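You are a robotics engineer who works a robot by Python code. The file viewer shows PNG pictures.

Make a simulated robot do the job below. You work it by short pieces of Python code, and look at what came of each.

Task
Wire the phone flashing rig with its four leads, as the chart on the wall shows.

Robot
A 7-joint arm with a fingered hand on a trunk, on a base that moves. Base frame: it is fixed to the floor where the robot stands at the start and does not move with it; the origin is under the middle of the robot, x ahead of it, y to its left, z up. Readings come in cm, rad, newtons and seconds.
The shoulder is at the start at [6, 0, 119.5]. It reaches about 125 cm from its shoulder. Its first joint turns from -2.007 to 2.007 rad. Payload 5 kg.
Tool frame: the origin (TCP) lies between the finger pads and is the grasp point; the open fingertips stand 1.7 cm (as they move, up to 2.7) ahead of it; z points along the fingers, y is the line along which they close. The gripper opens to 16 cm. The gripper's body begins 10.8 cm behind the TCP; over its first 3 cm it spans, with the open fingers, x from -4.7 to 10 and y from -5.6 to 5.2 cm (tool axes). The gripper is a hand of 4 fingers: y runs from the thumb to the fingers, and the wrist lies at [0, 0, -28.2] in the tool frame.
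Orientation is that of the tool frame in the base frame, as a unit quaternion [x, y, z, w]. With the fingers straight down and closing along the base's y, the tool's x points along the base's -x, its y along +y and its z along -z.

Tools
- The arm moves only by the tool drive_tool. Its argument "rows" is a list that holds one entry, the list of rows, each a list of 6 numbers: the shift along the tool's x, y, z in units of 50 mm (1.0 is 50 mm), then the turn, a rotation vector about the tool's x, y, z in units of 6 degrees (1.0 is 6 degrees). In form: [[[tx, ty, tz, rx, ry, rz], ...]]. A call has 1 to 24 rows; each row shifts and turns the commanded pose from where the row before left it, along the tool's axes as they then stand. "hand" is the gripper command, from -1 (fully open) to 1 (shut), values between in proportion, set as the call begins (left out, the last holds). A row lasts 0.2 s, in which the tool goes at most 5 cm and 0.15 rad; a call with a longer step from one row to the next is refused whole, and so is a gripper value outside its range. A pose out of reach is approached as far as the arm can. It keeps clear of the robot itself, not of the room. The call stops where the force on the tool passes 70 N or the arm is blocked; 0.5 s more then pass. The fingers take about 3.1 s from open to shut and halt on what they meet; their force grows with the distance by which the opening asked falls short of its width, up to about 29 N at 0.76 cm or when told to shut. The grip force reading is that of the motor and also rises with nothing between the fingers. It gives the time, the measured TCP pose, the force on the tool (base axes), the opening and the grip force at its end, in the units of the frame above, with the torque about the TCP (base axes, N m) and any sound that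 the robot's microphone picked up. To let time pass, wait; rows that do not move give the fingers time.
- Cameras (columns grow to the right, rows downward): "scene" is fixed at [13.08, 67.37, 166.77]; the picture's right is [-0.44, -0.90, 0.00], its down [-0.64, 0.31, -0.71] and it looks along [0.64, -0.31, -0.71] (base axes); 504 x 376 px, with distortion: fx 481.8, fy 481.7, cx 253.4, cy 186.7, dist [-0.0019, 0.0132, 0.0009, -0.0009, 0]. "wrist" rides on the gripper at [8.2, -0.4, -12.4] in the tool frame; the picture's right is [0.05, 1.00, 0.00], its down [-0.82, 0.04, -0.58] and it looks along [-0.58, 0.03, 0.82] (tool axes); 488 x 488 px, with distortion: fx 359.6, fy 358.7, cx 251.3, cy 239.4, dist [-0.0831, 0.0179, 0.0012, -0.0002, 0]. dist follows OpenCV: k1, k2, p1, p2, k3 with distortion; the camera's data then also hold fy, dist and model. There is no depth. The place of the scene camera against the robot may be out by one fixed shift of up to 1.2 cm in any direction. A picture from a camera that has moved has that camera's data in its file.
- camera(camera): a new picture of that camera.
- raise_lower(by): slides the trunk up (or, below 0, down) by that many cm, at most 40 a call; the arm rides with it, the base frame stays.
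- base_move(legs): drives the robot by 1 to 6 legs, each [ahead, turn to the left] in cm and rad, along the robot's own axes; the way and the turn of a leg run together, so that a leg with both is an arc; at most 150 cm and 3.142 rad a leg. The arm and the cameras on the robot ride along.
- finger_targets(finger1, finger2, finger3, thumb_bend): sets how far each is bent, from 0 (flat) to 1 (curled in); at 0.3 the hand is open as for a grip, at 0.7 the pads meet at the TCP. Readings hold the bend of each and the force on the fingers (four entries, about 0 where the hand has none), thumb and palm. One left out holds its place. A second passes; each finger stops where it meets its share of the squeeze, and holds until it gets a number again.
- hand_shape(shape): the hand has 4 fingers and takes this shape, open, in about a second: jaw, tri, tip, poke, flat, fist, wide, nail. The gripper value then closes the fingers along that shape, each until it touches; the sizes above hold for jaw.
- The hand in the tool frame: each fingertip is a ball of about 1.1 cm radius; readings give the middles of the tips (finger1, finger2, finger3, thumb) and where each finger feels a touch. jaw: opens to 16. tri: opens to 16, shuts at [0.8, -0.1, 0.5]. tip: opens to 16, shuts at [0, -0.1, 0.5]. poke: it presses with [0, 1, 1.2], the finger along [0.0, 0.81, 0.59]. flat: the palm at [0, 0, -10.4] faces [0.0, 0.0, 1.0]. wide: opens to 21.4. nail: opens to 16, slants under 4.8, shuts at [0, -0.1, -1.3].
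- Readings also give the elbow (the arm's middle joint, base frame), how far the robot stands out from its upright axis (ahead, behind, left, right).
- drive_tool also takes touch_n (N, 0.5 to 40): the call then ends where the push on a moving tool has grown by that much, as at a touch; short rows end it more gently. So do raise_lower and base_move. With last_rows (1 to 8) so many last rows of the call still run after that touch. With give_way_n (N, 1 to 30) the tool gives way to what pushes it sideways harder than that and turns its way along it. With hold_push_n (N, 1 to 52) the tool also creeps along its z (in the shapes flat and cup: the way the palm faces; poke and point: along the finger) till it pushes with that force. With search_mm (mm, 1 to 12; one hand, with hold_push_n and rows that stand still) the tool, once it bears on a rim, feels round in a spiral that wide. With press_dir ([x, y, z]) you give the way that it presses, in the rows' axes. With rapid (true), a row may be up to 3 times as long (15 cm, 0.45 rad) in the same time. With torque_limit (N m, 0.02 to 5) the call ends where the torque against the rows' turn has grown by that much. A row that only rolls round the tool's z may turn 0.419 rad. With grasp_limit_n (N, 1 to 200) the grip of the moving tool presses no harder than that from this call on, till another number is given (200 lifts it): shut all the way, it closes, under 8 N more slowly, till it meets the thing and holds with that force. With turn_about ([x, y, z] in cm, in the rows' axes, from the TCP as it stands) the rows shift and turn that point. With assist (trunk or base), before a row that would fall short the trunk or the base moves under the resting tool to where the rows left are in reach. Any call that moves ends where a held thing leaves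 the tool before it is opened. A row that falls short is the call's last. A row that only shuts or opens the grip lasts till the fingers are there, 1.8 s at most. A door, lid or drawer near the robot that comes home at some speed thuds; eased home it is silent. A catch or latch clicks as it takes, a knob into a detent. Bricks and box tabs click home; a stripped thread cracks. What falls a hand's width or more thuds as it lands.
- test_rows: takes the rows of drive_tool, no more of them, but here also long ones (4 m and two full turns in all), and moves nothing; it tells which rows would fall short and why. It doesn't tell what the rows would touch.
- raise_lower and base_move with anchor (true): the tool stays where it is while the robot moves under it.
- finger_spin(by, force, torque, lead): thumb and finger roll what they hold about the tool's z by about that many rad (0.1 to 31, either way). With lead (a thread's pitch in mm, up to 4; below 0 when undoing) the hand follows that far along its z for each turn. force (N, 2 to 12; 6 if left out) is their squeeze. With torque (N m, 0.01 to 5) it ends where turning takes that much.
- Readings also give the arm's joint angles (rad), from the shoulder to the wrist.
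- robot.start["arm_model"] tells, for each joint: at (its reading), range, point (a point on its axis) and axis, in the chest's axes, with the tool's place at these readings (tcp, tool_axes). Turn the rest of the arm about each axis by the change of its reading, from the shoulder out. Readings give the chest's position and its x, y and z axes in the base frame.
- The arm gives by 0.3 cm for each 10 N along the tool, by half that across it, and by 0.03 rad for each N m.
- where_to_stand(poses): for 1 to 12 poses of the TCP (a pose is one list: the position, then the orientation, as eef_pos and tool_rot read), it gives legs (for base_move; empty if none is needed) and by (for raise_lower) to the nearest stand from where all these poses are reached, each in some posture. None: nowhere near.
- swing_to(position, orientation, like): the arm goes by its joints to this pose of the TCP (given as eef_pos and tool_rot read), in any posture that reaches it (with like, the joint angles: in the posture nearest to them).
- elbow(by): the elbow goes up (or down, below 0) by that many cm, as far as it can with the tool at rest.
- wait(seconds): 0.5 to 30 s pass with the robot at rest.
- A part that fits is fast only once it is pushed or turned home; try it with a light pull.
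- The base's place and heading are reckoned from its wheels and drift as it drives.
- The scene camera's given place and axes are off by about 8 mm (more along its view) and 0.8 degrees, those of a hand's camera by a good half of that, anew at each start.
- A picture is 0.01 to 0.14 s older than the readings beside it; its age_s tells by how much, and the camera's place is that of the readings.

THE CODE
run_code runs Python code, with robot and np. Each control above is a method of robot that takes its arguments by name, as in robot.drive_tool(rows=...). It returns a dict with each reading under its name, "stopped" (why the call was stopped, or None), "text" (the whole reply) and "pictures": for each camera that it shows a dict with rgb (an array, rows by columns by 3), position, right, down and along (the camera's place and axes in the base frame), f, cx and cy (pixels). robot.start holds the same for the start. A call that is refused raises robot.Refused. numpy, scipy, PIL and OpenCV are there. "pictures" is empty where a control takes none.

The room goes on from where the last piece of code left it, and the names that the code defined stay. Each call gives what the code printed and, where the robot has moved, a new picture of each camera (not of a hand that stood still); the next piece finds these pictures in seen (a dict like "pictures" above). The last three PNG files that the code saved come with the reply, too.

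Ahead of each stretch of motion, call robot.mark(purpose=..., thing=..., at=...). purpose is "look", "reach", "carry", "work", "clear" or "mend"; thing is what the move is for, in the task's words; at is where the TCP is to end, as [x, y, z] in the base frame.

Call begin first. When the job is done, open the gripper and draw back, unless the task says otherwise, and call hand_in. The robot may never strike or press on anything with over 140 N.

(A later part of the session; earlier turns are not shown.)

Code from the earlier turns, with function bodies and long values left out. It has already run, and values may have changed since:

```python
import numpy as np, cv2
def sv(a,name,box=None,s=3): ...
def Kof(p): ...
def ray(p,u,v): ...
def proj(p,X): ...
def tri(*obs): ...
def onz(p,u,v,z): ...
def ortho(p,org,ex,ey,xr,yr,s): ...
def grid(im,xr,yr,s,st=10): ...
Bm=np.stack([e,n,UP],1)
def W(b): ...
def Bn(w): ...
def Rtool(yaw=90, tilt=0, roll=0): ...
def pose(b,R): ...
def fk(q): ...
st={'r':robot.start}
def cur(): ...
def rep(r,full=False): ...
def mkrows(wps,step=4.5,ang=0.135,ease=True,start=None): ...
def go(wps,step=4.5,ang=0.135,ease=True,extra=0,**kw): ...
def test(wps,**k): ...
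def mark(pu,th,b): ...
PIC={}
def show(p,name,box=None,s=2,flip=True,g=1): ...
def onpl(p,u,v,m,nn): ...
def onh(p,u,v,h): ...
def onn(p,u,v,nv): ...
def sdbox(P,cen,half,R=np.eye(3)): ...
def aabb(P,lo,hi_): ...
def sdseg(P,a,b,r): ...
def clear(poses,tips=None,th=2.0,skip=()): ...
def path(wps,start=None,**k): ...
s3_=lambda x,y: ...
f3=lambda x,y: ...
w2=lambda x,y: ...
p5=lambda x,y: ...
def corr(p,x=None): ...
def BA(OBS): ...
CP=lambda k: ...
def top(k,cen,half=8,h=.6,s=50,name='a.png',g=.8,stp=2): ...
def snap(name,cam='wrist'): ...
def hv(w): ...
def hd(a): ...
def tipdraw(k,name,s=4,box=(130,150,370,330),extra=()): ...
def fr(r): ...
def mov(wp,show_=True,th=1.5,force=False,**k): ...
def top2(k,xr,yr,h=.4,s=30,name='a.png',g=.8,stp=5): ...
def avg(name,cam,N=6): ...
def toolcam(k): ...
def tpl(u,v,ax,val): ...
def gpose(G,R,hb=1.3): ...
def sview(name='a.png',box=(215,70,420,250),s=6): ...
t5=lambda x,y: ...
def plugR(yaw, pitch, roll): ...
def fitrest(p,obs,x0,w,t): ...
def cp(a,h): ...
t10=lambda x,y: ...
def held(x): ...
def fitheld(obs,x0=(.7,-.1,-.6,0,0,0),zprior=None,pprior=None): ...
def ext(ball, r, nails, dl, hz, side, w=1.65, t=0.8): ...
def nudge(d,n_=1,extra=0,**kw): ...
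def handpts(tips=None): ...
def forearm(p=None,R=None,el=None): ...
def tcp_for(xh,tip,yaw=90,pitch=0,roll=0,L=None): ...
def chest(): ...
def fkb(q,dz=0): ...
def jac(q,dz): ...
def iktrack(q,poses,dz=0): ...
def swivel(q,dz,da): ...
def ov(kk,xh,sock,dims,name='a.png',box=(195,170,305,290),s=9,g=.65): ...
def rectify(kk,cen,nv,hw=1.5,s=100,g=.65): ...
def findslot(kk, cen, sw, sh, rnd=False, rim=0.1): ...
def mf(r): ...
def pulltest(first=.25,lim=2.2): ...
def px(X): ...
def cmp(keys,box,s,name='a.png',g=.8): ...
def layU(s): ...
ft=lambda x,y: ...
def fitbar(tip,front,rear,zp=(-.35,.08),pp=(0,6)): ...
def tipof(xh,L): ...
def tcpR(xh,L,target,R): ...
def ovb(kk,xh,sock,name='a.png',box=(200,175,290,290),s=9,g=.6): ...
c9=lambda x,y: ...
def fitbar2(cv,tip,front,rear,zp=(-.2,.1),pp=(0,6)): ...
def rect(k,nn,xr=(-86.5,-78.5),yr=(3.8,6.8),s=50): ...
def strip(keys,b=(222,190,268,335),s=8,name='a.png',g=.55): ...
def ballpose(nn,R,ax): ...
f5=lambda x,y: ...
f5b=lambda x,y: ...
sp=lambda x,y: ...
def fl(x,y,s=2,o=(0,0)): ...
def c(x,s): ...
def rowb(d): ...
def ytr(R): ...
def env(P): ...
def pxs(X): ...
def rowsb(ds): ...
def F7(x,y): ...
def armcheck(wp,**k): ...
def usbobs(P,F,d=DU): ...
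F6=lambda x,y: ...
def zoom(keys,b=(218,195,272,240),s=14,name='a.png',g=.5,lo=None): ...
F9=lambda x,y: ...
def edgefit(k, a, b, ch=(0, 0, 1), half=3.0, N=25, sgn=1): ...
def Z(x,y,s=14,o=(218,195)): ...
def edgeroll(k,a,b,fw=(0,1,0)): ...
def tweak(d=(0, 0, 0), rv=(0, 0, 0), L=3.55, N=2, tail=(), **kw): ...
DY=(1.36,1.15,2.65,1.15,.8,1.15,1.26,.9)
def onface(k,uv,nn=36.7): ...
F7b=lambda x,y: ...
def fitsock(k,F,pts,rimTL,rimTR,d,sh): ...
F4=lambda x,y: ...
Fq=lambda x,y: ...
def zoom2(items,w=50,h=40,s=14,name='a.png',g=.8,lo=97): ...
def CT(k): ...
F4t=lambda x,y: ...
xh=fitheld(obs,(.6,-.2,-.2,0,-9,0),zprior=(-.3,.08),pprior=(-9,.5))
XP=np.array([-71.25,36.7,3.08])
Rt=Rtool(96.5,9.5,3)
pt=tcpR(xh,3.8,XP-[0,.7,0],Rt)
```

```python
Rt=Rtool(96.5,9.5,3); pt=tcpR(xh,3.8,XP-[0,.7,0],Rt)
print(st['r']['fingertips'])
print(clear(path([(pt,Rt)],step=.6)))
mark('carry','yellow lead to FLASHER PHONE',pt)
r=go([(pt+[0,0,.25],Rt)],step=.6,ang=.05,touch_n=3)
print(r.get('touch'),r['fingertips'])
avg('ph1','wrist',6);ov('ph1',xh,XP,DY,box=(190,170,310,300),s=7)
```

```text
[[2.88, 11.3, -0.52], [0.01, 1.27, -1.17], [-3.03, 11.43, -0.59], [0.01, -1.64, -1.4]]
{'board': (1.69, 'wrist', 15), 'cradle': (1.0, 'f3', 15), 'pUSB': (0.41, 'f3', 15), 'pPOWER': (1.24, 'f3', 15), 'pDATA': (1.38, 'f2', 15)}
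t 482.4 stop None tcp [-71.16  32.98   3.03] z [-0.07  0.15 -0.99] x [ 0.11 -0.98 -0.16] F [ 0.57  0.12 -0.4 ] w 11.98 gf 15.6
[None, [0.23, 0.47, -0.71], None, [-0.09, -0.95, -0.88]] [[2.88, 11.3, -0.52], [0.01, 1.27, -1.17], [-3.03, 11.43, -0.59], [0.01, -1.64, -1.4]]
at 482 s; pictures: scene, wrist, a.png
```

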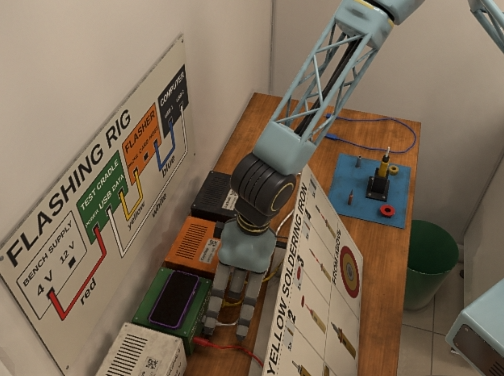

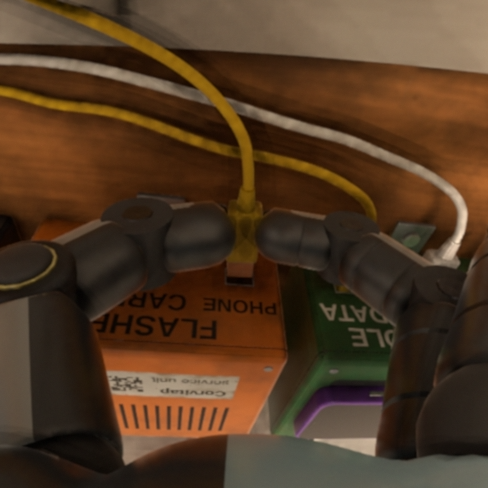

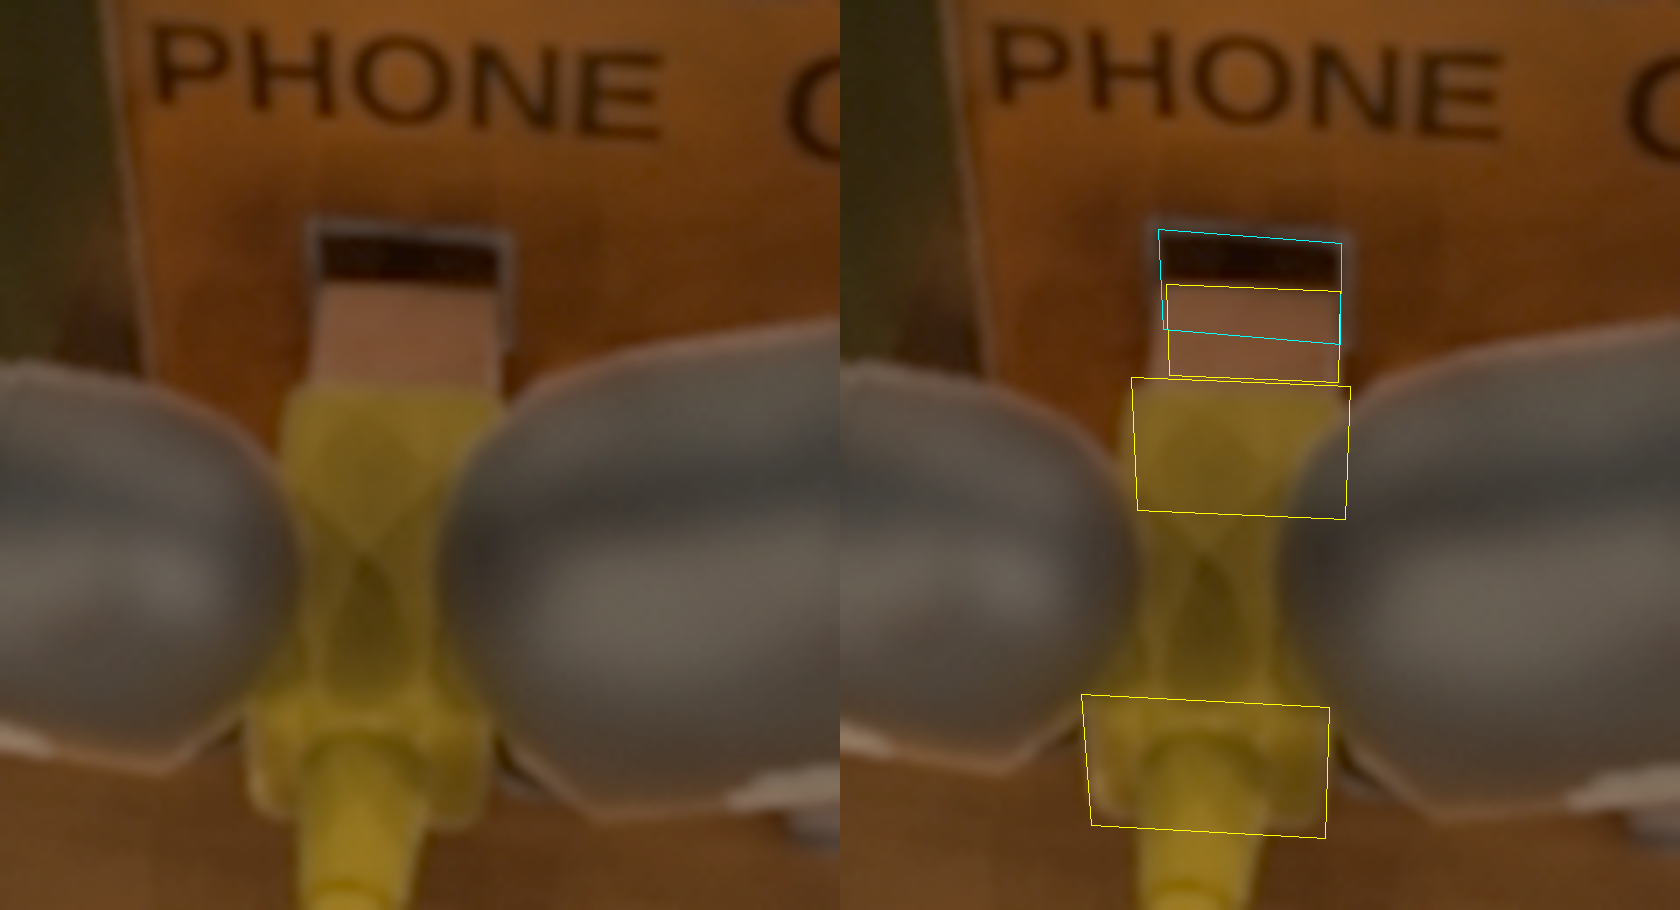

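```python
p,R=cur();o,Rh=held(xh);Rb=Bm.T@R@Rh
print('tip',p+Bm.T@R@tipof(xh,3.8),'fw',Rb[:,0],'left',Rb[:,1],ytr(R))
zoom(['ph1'],b=(226,194,272,232),s=22,g=.7,lo=95)
for ch in((0,0,1),(1,1,1)):
    a,b,s_=edgefit('ph1',(237,210.3),(258,211.2),ch=ch,sgn=1);print('nose',a,b,s_,edgeroll('ph1',a,b,Rb[:,0]))
    a,b,s_=edgefit('ph1',(237,202.6),(258,204.4),ch=ch,sgn=-1,half=2);print('rim',a,b,s_,edgeroll('ph1',a,b))
```

```text
tip [-71.15  35.97   3.17] fw [-0.07  1.   -0.01] left [-1.   -0.07  0.01] [96.57  9.15  2.83]
nose [237.01 210.05] [258.01 211.05] 0.0836602411902288 -1.2187745391674119
rim [236.98 202.88] [257.99 204.49] 0.10313486733632099 -0.14166346114405182
nose [237.02 209.9 ] [258.01 210.95] 0.10579013535390161 -1.3958277951914717
rim [236.98 202.8 ] [258.  204.4] 0.11143503217081173 -0.10671227508434517
at 482 s; pictures: a.png
```

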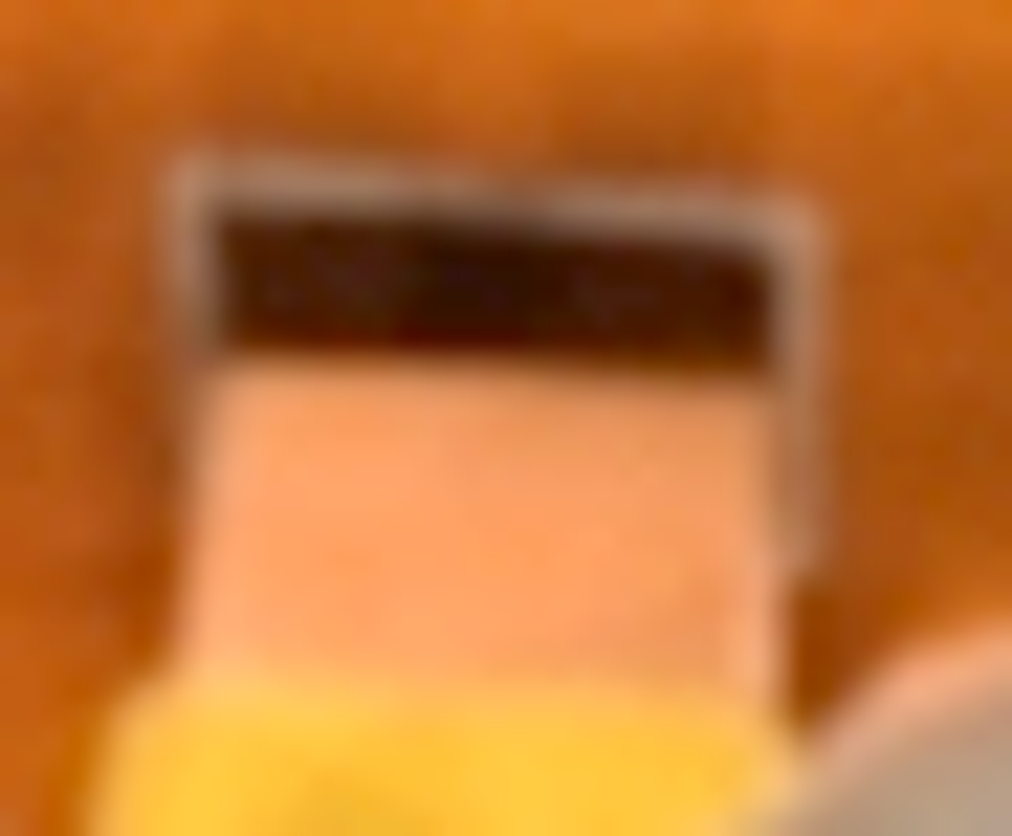

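```python
Fz=lambda x,y:(487-(226+x/22-.5),487-(194+y/22-.5))
TL=onface('ph1',Fz(215,205));TR=onface('ph1',Fz(775,245));print(TL,TR,(TL+TR)/2-[0,0,.45])
print(onface('ph1',Fz(165,150)),onface('ph1',Fz(828,200)),onface('ph1',Fz(815,570)))
print('nose corners',onface('ph1',Fz(212,358),35.93),onface('ph1',Fz(772,386),36.01))
S=(TL+TR)/2-[0,0,.45];tp=p+Bm.T@R@tipof(xh,3.8)
d=np.array([S[0]-tp[0],.42,S[2]-tp[2]]);print(d)
r=tweak(d,(0,-1.0,0),L=3.8,N=2,touch_n=3)
avg('ph2','wrist',6);zoom(['ph1','ph2'],b=(226,194,272,232),s=18,g=.7,lo=95)
p,R=cur();print('tip',p+Bm.T@R@tipof(xh,3.8),r.get('touch'))
```

```text
[-71.87  36.7    3.5 ] [-70.64  36.7    3.5 ] [-71.26  36.7    3.05]
[-71.97  36.7    3.64] [-70.53  36.7    3.64] [-70.55  36.7    2.59]
nose corners [-71.73  35.93   3.71] [-70.57  36.01   3.68]
[-0.11  0.42 -0.12]
t 483.2 stop None tcp [-71.35  33.49   2.94] z [-0.05  0.16 -0.99] x [ 0.11 -0.98 -0.16] F [-0.12  0.57 -0.3 ] w 11.98 gf 15.8
tip [-71.34  36.47   3.1 ] [None, [0.16, 0.53, -0.72], None, [-0.08, -0.89, -0.81]]
at 483 s; pictures: scene, wrist, a.png
```

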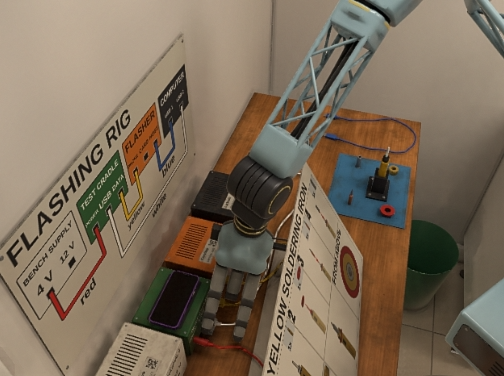

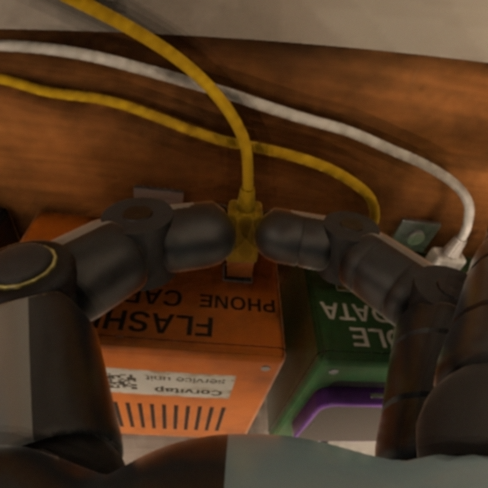

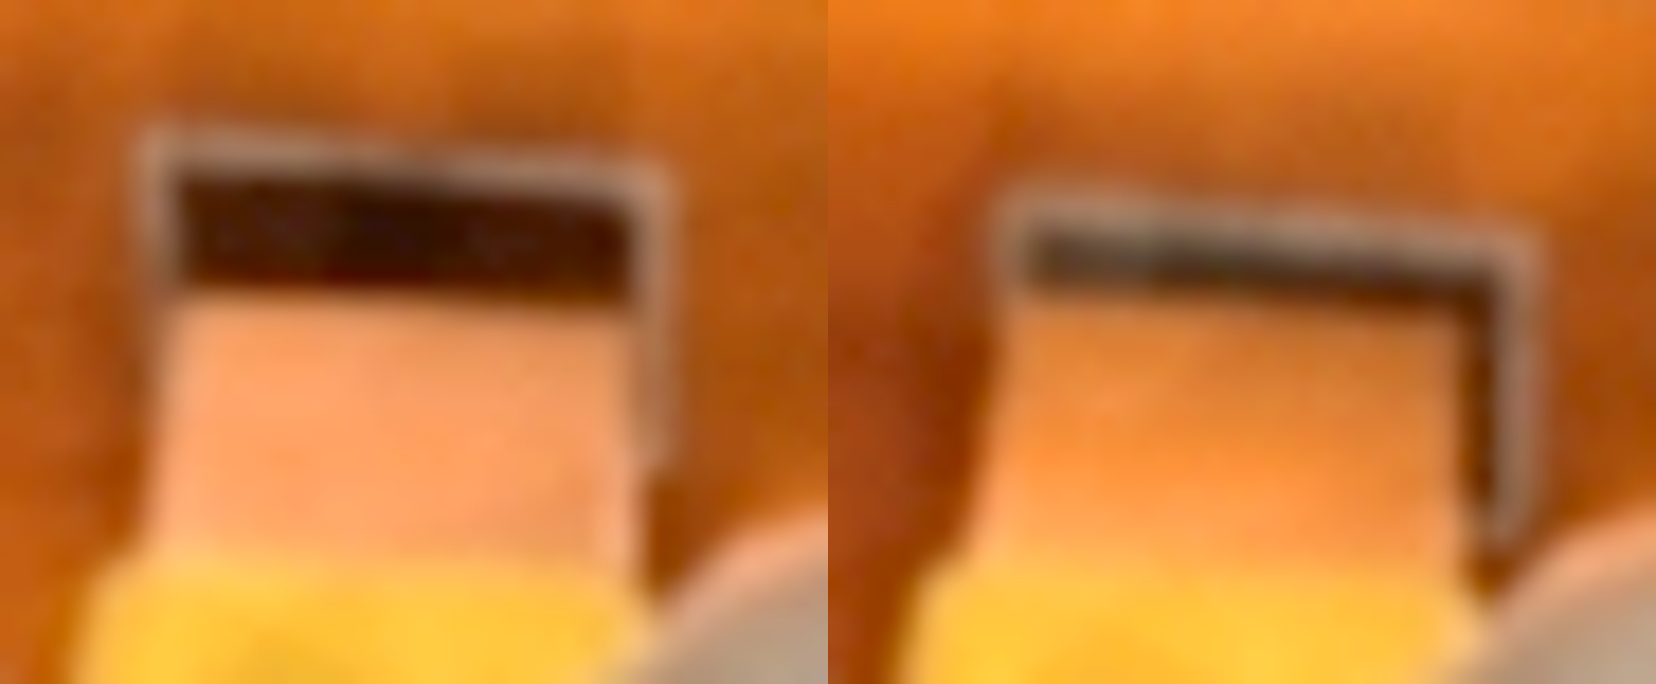

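```python
Fz=lambda x,y:(487-(226+(x-828)/18-.5),487-(194+y/18-.5))
TL=onface('ph2',Fz(1025,225));TR=onface('ph2',Fz(1498,268));print(TL,TR,(TL+TR)/2-[0,0,.45])
for nn in(36.37,36.47):
    print('nose corners',onface('ph2',Fz(1018,296),nn-.04),onface('ph2',Fz(1460,316),nn+.04))
Rb=Bm.T@R@Rh;print(Rb[:,0],Rb[:,1])
a,b,s_=edgefit('ph2',(238,210.3),(258,211.2),ch=(1,0,0),sgn=1,half=2);print('nose',a,b,s_,edgeroll('ph2',a,b,Rb[:,0]))
a,b,s_=edgefit('ph2',(238,206.2),(260,208.2),ch=(0,0,1),sgn=-1,half=2);print('rim',a,b,s_,edgeroll('ph2',a,b))
print(st['r']['fingertips'])
for dn,yw in((.25,96.5),(.6,96.5),(.9,98),(1.2,99),(1.4,100)):
    Rt=Rtool(yw,9.3,2);print(dn,yw,clear([(tcpR(xh,3.8,np.array([-71.26,36.47+dn,3.05]),Rt),Rt)]))
```

```text
[-71.9   36.7    3.49] [-70.67  36.7    3.49] [-71.29  36.7    3.04]
nose corners [-71.86  36.33   3.56] [-70.74  36.41   3.56]
nose corners [-71.87  36.43   3.48] [-70.75  36.51   3.47]
[-0.07  1.   -0.  ] [-1.   -0.07 -0.  ]
nose [238.01 210.02] [258.   211.13] 0.10099576308893603 -0.9418203602920721
rim [237.97 206.51] [259.97 208.56] 0.0746449903402148 -0.2748916671534506
[[2.88, 11.3, -0.52], [0.01, 1.27, -1.17], [-3.03, 11.43, -0.59], [0.01, -1.64, -1.4]]
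0.25 96.5 {'cradle': (0.28, 'f3', 0), 'flasher': (1.58, 'th', 0), 'pPOWER': (1.09, 'f3', 0), 'pUSB': (0.26, 'f3', 0), 'pDATA': (0.93, 'f2', 0)}
0.6 96.5 {'cradle': (-0.07, 'f3', 0), 'flasher': (1.23, 'th', 0), 'pPOWER': (1.09, 'f3', 0), 'pUSB': (0.26, 'f3', 0), 'pDATA': (0.78, 'f2', 0)}
0.9 98 {'cradle': (-0.06, 'f3', 0), 'flasher': (0.77, 'th', 0), 'pPOWER': (1.12, 'f3', 0), 'pUSB': (0.23, 'f3', 0), 'pDATA': (0.8, 'f2', 0)}
1.2 99 {'cradle': (-0.16, 'f3', 0), 'flasher': (0.37, 'th', 0), 'pPOWER': (1.15, 'f3', 0), 'pUSB': (0.21, 'f3', 0), 'pDATA': (0.81, 'f2', 0)}
1.4 100 {'strut': (1.9, 'cam', 0), 'cradle': (-0.16, 'f3', 0), 'flasher': (0.06, 'th', 0), 'pPOWER': (1.18, 'f3', 0), 'pUSB': (0.19, 'f3', 0), 'pDATA': (0.86, 'f2', 0)}
at 483 s; pictures: none, as the robot has not moved
```

```python
mark('work','yellow lead into FLASHER PHONE',cur()[0]+[0,.8,0])
r=tweak((.03,.08,-.05),(0,-.4,.7),L=3.8,N=1,tail=[(0,.18,0)]*4,touch_n=4)
avg('ph3','wrist',6);strip(['ph2','ph3'],(190,170,300,335),6,g=.65)
p,R=cur();print('tip',p+Bm.T@R@tipof(xh,3.8),r.get('touch'),r['fingertips'])
```

```text
t 484.7 stop stopped in row 5: the force on the tool changed by as much as was asked; the commanded pose now lies on the row's line, as far along as the tool got tcp [-71.13  33.89   2.85] z [-0.05  0.16 -0.99] x [ 0.12 -0.98 -0.17] F [0.52 0.62 0.7 ] w 11.97 gf 17.1
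tip [-71.15  36.88   3.01] [None, [0.13, 0.49, -0.37], None, [-0.06, -0.94, -0.38]] [[2.88, 11.3, -0.52], [0.05, 1.23, -1.24], [-3.03, 11.43, -0.59], [0.01, -1.64, -1.4]]
at 485 s; pictures: scene, wrist, a.png
```

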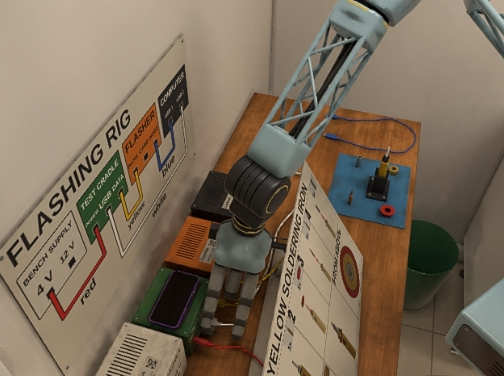

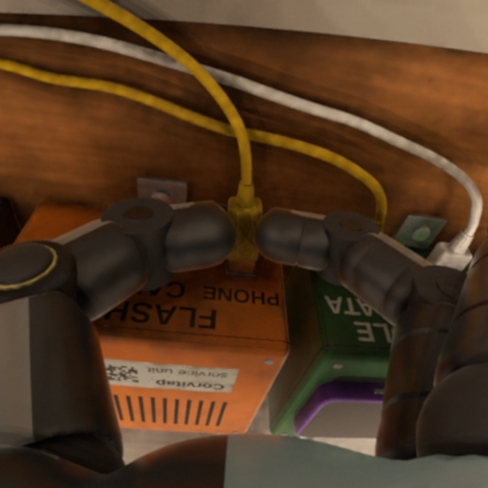

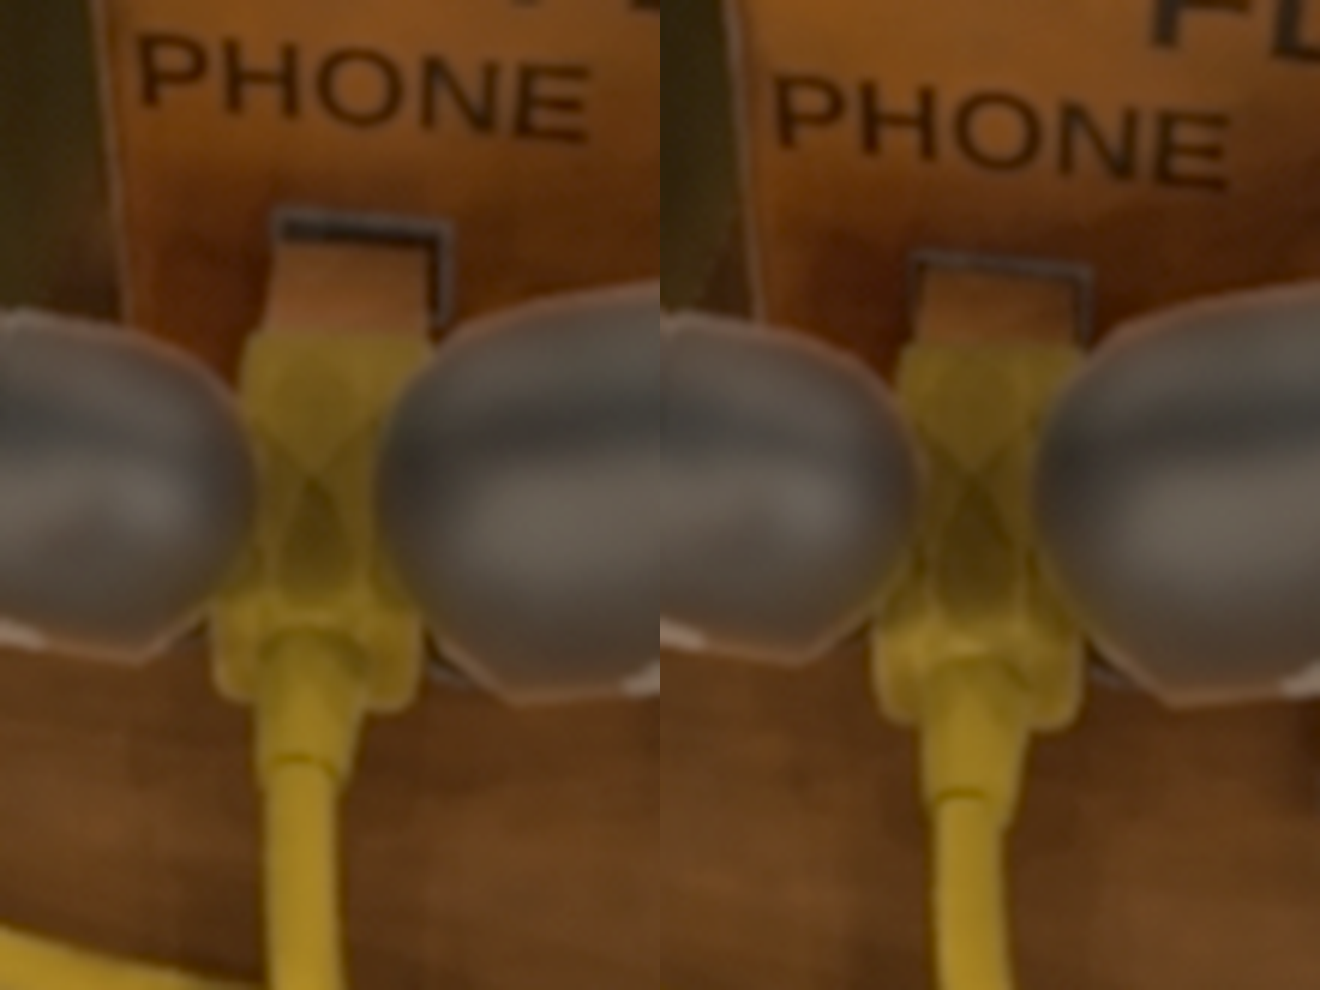

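```python
zoom(['ph2','ph3'],b=(220,198,272,310),s=11,g=.7,lo=97)
print(st['r']['text'])
```

```text
t: 484.7
eef_pos: [65.48, 45.71, 82.78]
tool_rot: [-0.454, 0.887, 0.049, 0.068]
contact_force: [0.8, 0.1, 0.7]
torque: [0.02, 0.03, 0.04]
grip_width: 11.97
finger_force: 17.1
shape: fingers
bend: [0.1, 0.74, 0.09, 0.59]
finger forces: [0.0, 16.5, 0.0, 0.0, 16.5, 0.1]
fingertips: [[2.88, 11.3, -0.52], [0.05, 1.23, -1.24], [-3.03, 11.43, -0.59], [0.01, -1.64, -1.4]]
touch: [-, [0.13, 0.49, -0.37], -, [-0.06, -0.94, -0.38]]
joint angles: [0.061, 1.009, 0.862, 2.08, -1.466, 0.62, -0.538]
elbow: [67.42, 9.39, 143.93]
joints allow a turn about the tool's z of: [5.934, -2.443]
trunk travel left (down, up): [-55.3, 43.7]
robot x, y, heading: [18.38, 1.3, 0.157]
stands out: [60.2, 31.0, 48.5, 35.0]
chest position: [18.22, 1.5, 119.76]
chest axes: [[0.9882, 0.1529, -0.0001], [-0.1529, 0.9882, -0.0002], [0.0001, 0.0002, 1.0]]
stopped in row 5: the force on the tool changed by as much as was asked; the commanded pose now lies on the row's line, as far along as the tool got
at 485 s; pictures: a.png
```

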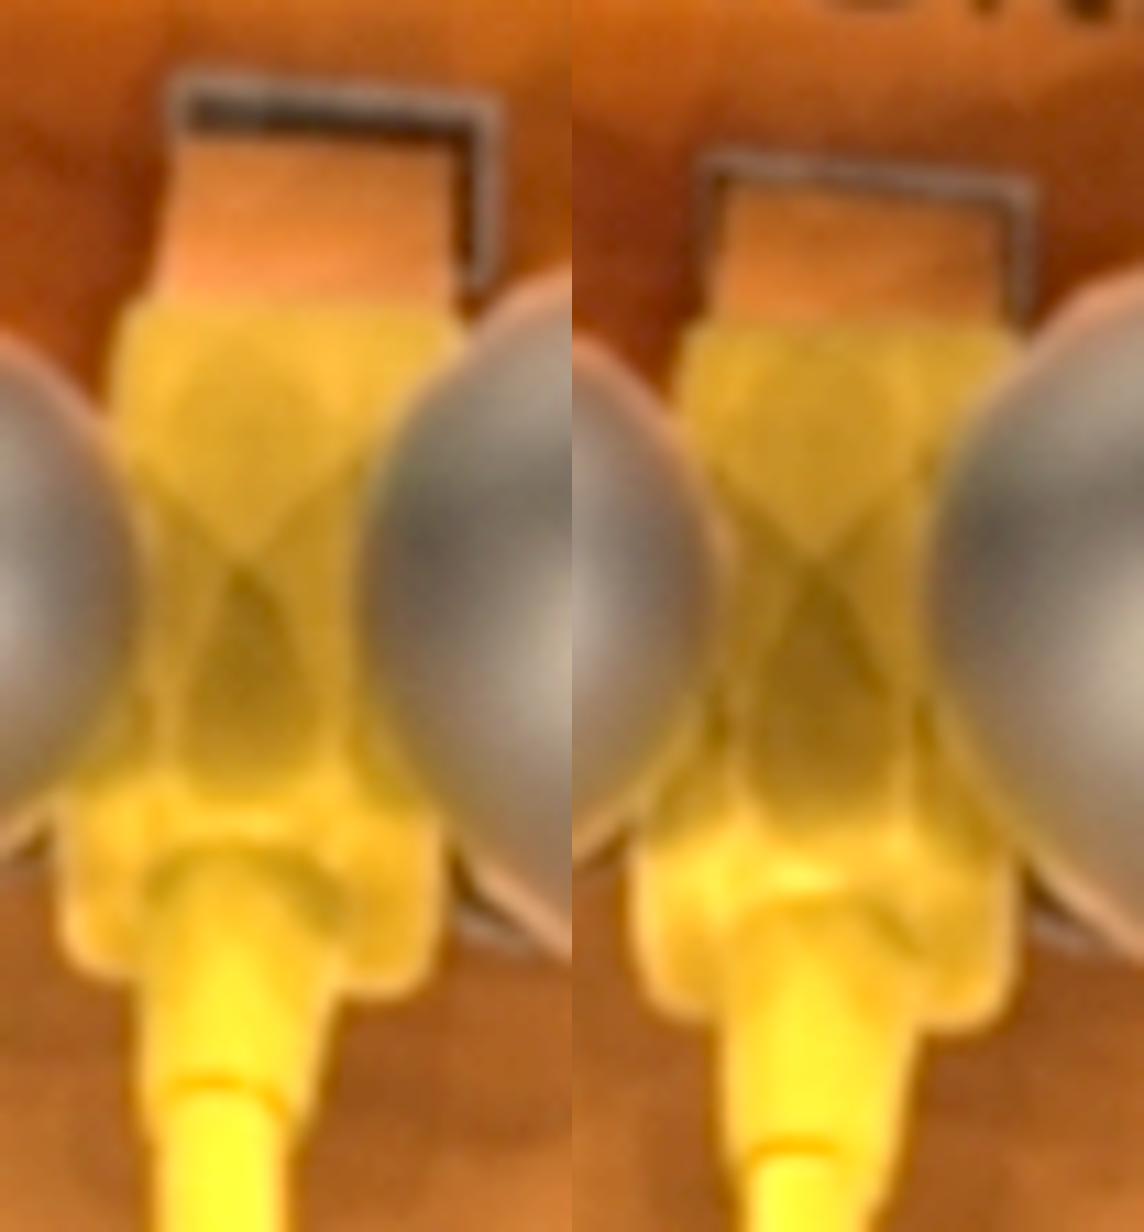

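```python
Fa=lambda x,y:(487-(220+x/11-.5),487-(198+y/11-.5))
Fb=lambda x,y:Fa(x-572,y)
x2=fitheld(usbobs(dict(tTL=(178,140),tTR=(452,155),fTL=(125,303),fTR=(470,318),rBL=(65,975),rBR=(435,1000),rTL=(55,790),rTR=(442,815)),Fa,DY),xh)
Pb=dict(fTL=(685,323),fTR=(1025,335),rBL=(645,1015),rBR=(1010,1038),rTL=(633,848),rTR=(1018,870))
x3=fitheld(usbobs(Pb,Fb,DY),xh)
for k,x in(('ph2',x2),('ph3',x3)):
    p,R=PIC[k]['tcp'];o,Rh=held(x);print(k,'rear',p+Bm.T@R@o,'tip',p+Bm.T@R@tipof(x,3.8),(Bm.T@R@Rh)[:,0])
S_,o_,R_=fitsock('ph3',Fb,Pb,(698,147),(1038,178),DY,.9)
```

```text
held [ 0.55 -0.2   0.11 -1.95 -8.07 -1.58] sd [0.08 0.01 0.13 0.36 0.73 0.94] rms 0.5087307857736607
held [ 0.63 -0.22  0.3  -0.26 -4.7  -1.06] sd [0.08 0.01 0.13 0.55 0.98 1.09] rms 0.4276287852564326
ph2 rear [-71.1   32.99   2.73] tip [-71.41  36.78   2.81] [-0.08  1.    0.02]
ph3 rear [-70.85  33.34   2.44] tip [-71.3   37.1    2.76] [-0.12  0.99  0.08]
slot [-71.12  36.7    3.05] yaw,pitch,gap [96.52  4.56  0.89 -0.   -0.01] rear [-70.72  33.2    2.77] rms 0.4785046672298855
at 485 s; pictures: none, as the robot has not moved
```

```python
p,R=cur();print(p,ytr(R))
for d,yw,ti in(((0,0,0),97,9.5),((-.15,.1,.28),97,9.5),((-.15,.3,.28),97,9.5),((-.15,.3,.28),97,7),((-.15,.3,.28),97,12),((-.15,.6,.28),98.5,9.5),((-.15,.9,.28),99.5,9.5)):
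    print(d,yw,ti,clear([(p+d,Rtool(yw,ti,1.7))]))
show(PIC['ph3'],'a.png',box=(0,120,300,360),s=5,g=.65)
```

```text
[-71.13  33.89   2.85] [97.13  9.51  1.44]
(0, 0, 0) 97 9.5 {'cradle': (0.23, 'f3', 0), 'flasher': (1.39, 'th', 0), 'pPOWER': (1.15, 'f3', 0), 'pUSB': (0.11, 'f3', 0), 'pDATA': (1.03, 'f2', 0)}
(-0.15, 0.1, 0.28) 97 9.5 {'cradle': (0.13, 'f3', 0), 'flasher': (1.3, 'th', 0), 'pPOWER': (1.16, 'f3', 0), 'pUSB': (0.41, 'f3', 0), 'pDATA': (1.04, 'f2', 0)}
(-0.15, 0.3, 0.28) 97 9.5 {'cradle': (-0.07, 'f3', 0), 'flasher': (1.1, 'th', 0), 'pPOWER': (1.16, 'f3', 0), 'pUSB': (0.41, 'f3', 0), 'pDATA': (0.97, 'f2', 0)}
(-0.15, 0.3, 0.28) 97 7 {'cradle': (-0.11, 'f3', 0), 'flasher': (0.91, 'th', 0), 'pPOWER': (1.08, 'f3', 0), 'pUSB': (0.33, 'f3', 0), 'pDATA': (0.95, 'f2', 0)}
(-0.15, 0.3, 0.28) 97 12 {'board': (1.66, 'wrist', 0), 'cradle': (-0.02, 'f3', 0), 'flasher': (1.23, 'th', 0), 'pPOWER': (1.24, 'f3', 0), 'pUSB': (0.5, 'f3', 0), 'pDATA': (0.99, 'f2', 0)}
(-0.15, 0.6, 0.28) 98.5 9.5 {'cradle': (-0.06, 'f3', 0), 'flasher': (0.65, 'th', 0), 'pPOWER': (1.13, 'f3', 0), 'pUSB': (0.44, 'f3', 0), 'pDATA': (0.93, 'f2', 0)}
(-0.15, 0.9, 0.28) 99.5 9.5 {'cradle': (-0.16, 'f3', 0), 'flasher': (0.24, 'th', 0), 'pPOWER': (1.12, 'f3', 0), 'pUSB': (0.45, 'f3', 0), 'pDATA': (0.91, 'f2', 0)}
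at 485 s; pictures: a.png
```

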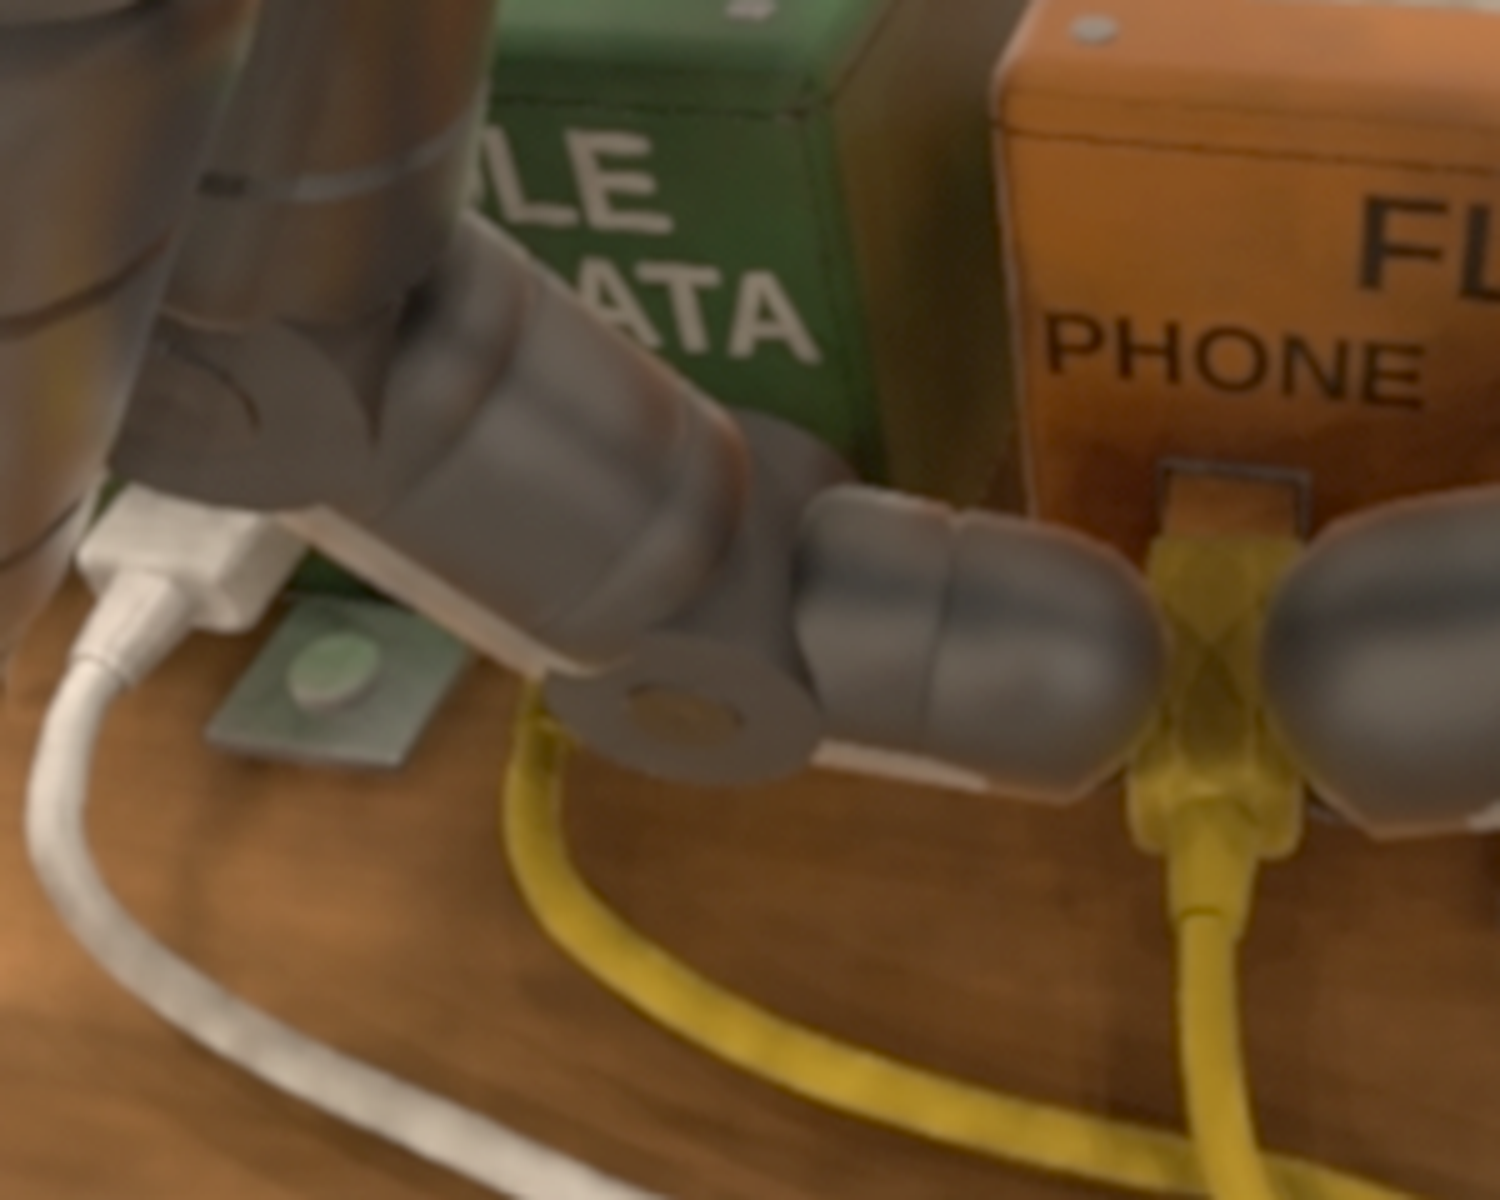

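```python
r=rowsb([(-.1,.04,.14),(-.1,.04,.14),(0,.13,0),(0,.13,0),(0,.13,0)],touch_n=6)
print(r.get('touch'),r['fingertips'],r['finger_forces'] if 'finger_forces' in r else [k for k in r])
avg('ph4','wrist',6);zoom(['ph3','ph4'],b=(220,198,272,310),s=11,g=.7,lo=97)
```

```text
Traceback (most recent call last):
  File "code268", line 1, in <module>
    r=rowsb([(-.1,.04,.14),(-.1,.04,.14),(0,.13,0),(0,.13,0),(0,.13,0)],touch_n=6)
TypeError: rowsb() got an unexpected keyword argument 'touch_n'
at 485 s; pictures: none, as the robot has not moved
```

```python
def shifts(ds,**kw):
    p,R=cur();return rep(robot.drive_tool(rows=[[[float(v) for v in np.r_[R.T@(Bm@np.array(d,float))/5,0,0,0]] for d in ds]],**kw))
r=shifts([(-.1,.04,.14),(-.1,.04,.14),(0,.13,0),(0,.13,0),(0,.13,0)],touch_n=6)
print(r.get('touch'),r['fingertips'],[k for k in r])
avg('ph4','wrist',6);zoom(['ph3','ph4'],b=(220,198,272,310),s=11,g=.7,lo=97)
```

```text
t 486.1 stop stopped in row 4: the force on the tool changed by as much as was asked; the commanded pose now lies on the row's line, as far along as the tool got tcp [-71.34  33.83   3.2 ] z [-0.04  0.16 -0.99] x [ 0.11 -0.98 -0.16] F [3.1  1.51 0.4 ] w 11.97 gf 17.7
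[None, [0.28, 0.5, -0.25], None, [-0.32, -0.86, -0.37]] [[2.88, 11.3, -0.52], [0.05, 1.23, -1.24], [-3.03, 11.43, -0.59], [-0.01, -1.78, -1.42]] ['stopped', 'text', 't', 'eef_pos', 'tool_rot', 'contact_force', 'torque', 'grip_width', 'finger_force', 'shape', 'bend', 'finger forces', 'fingertips', 'touch', 'joint angles', 'elbow', "joints allow a turn about the tool's z of", 'trunk travel left (down, up)', 'robot x, y, heading', 'stands out', 'chest position', 'chest axes', 'stopped in row 4', 'pictures']
at 486 s; pictures: scene, wrist, a.png
```

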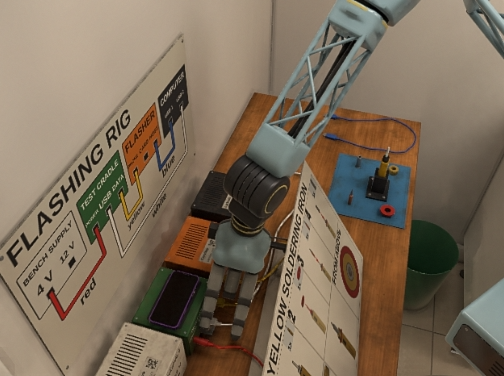

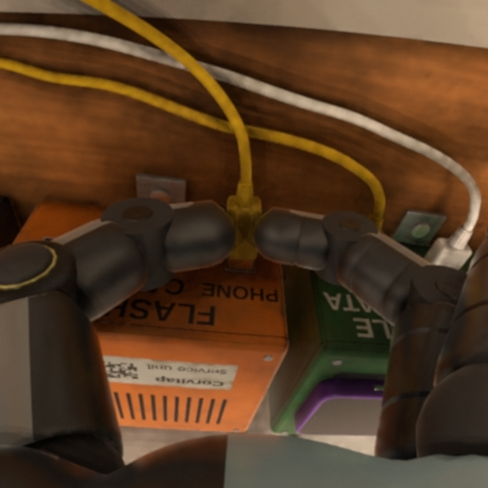

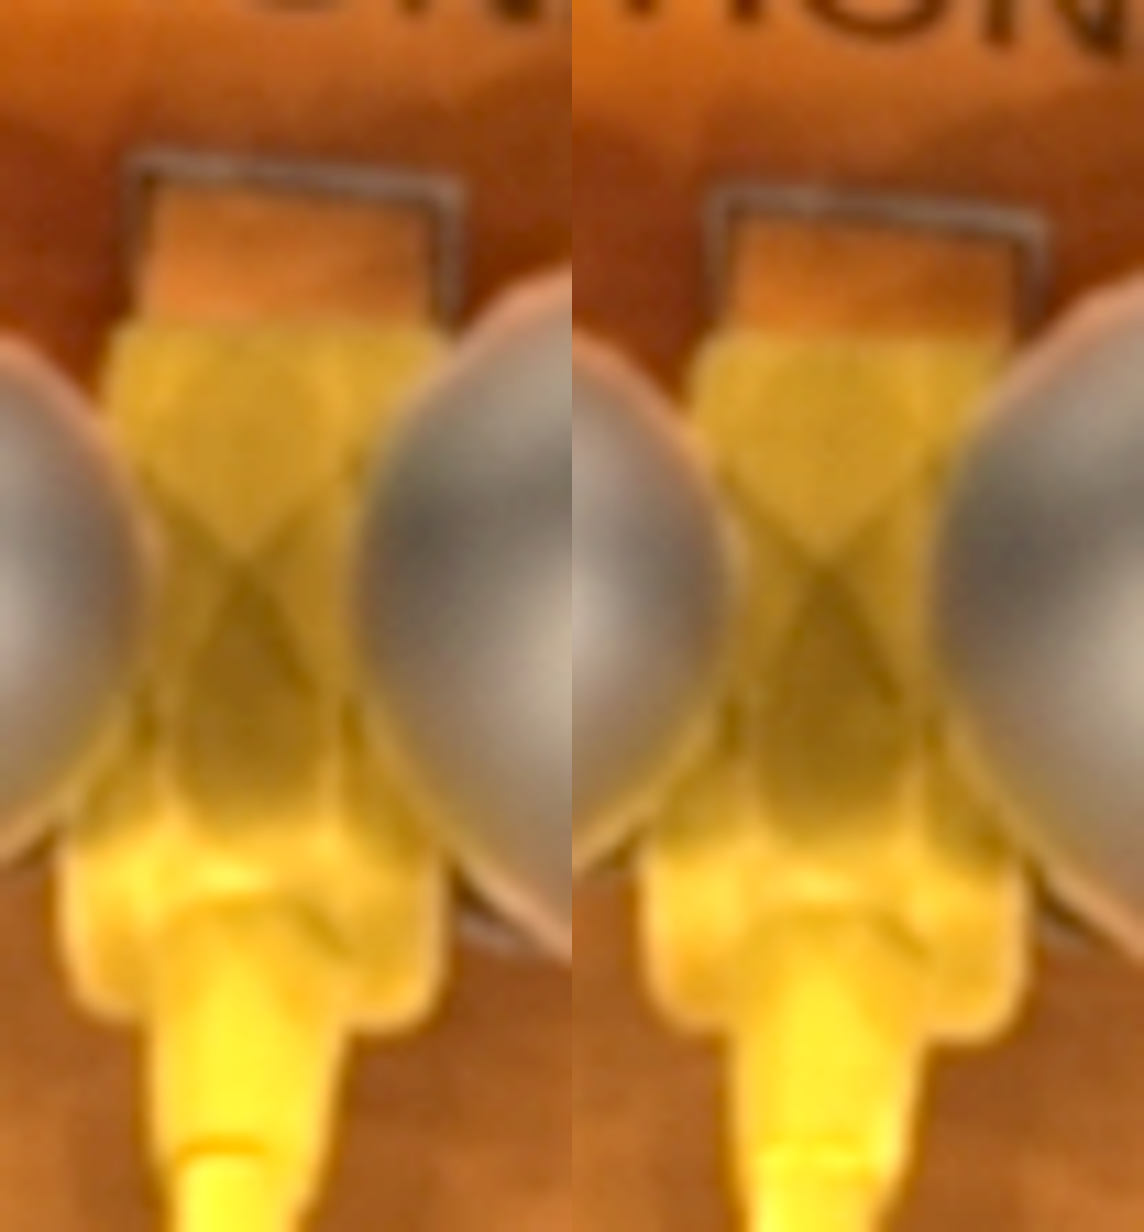

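```python
r=shifts([(.07,.08,0),(0,.11,0),(0,.11,0),(0,.11,0),(0,0,0),(0,0,0)],touch_n=11)
print(r.get('touch'),r['fingertips'],r['finger forces'],r['text'][-300:])
avg('ph5','wrist',6);zoom(['ph4','ph5'],b=(220,198,272,310),s=11,g=.7,lo=97)
```

```text
t 487.4 stop None tcp [-71.25  33.96   3.2 ] z [-0.04  0.16 -0.99] x [ 0.12 -0.98 -0.16] F [ 5.56 -6.3  -0.6 ] w 11.97 gf 17.0
[None, [0.21, 0.62, -0.27], None, [-0.3, -0.9, -0.28]] [[2.88, 11.3, -0.52], [0.05, 1.23, -1.24], [-3.03, 11.43, -0.59], [0.02, -1.73, -1.24]] [0.1, 15.5, 0.0, 0.1, 19.7, 0.1] s allow a turn about the tool's z of: [5.934, -2.443]
trunk travel left (down, up): [-55.3, 43.7]
robot x, y, heading: [18.37, 1.3, 0.157]
stands out: [60.3, 31.0, 48.7, 35.0]
chest position: [18.21, 1.46, 119.75]
chest axes: [[0.9883, 0.1526, 0.0], [-0.1526, 0.9883, 0.0002], [0.0001, -0.0002, 1.0]]
at 487 s; pictures: scene, wrist, a.png
```

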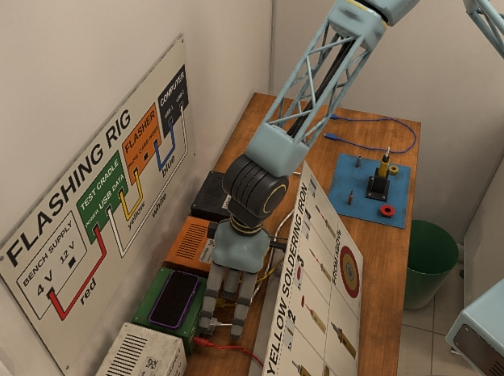

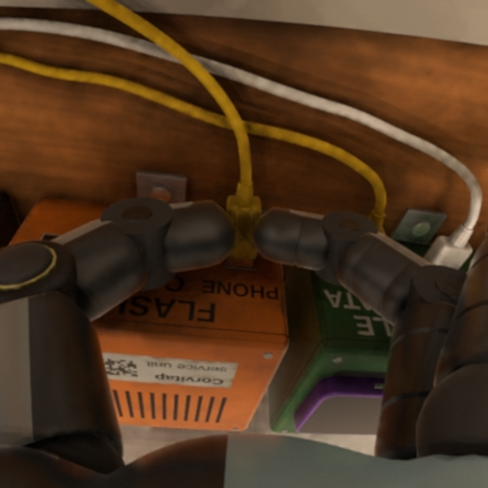

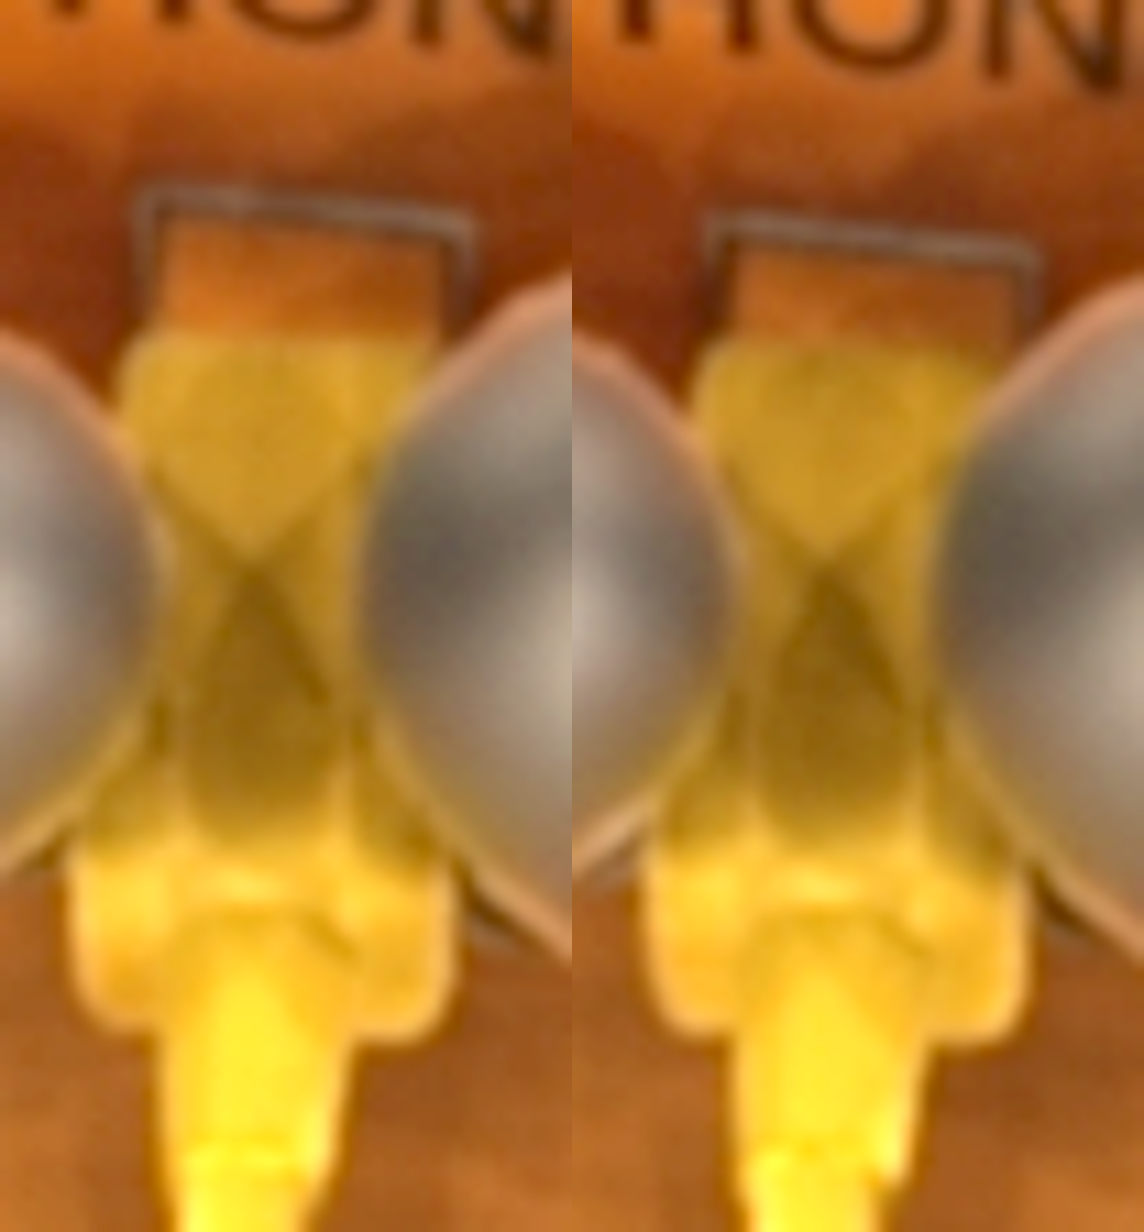

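```python
r=shifts([(.07,.03,0),(.07,.03,0),(0,0,0),(0,0,0)])
print(r.get('touch'),r['fingertips'],r['finger forces'],r['torque'])
avg('ph6','wrist',6);zoom(['ph5','ph6'],b=(220,198,272,310),s=11,g=.7,lo=97)
```

```text
t 488.3 stop None tcp [-71.22  34.     3.17] z [-0.04  0.16 -0.99] x [ 0.12 -0.98 -0.16] F [ 2.15 -6.59  1.7 ] w 11.97 gf 17.1
[None, [0.04, 0.51, -0.32], None, [-0.14, -0.88, -0.33]] [[2.88, 11.3, -0.52], [0.05, 1.23, -1.24], [-3.03, 11.43, -0.59], [0.01, -1.65, -1.33]] [0.0, 17.2, 0.0, 0.1, 17.5, 0.0] [0.03, -0.04, -0.08]
at 488 s; pictures: scene, wrist, a.png
```

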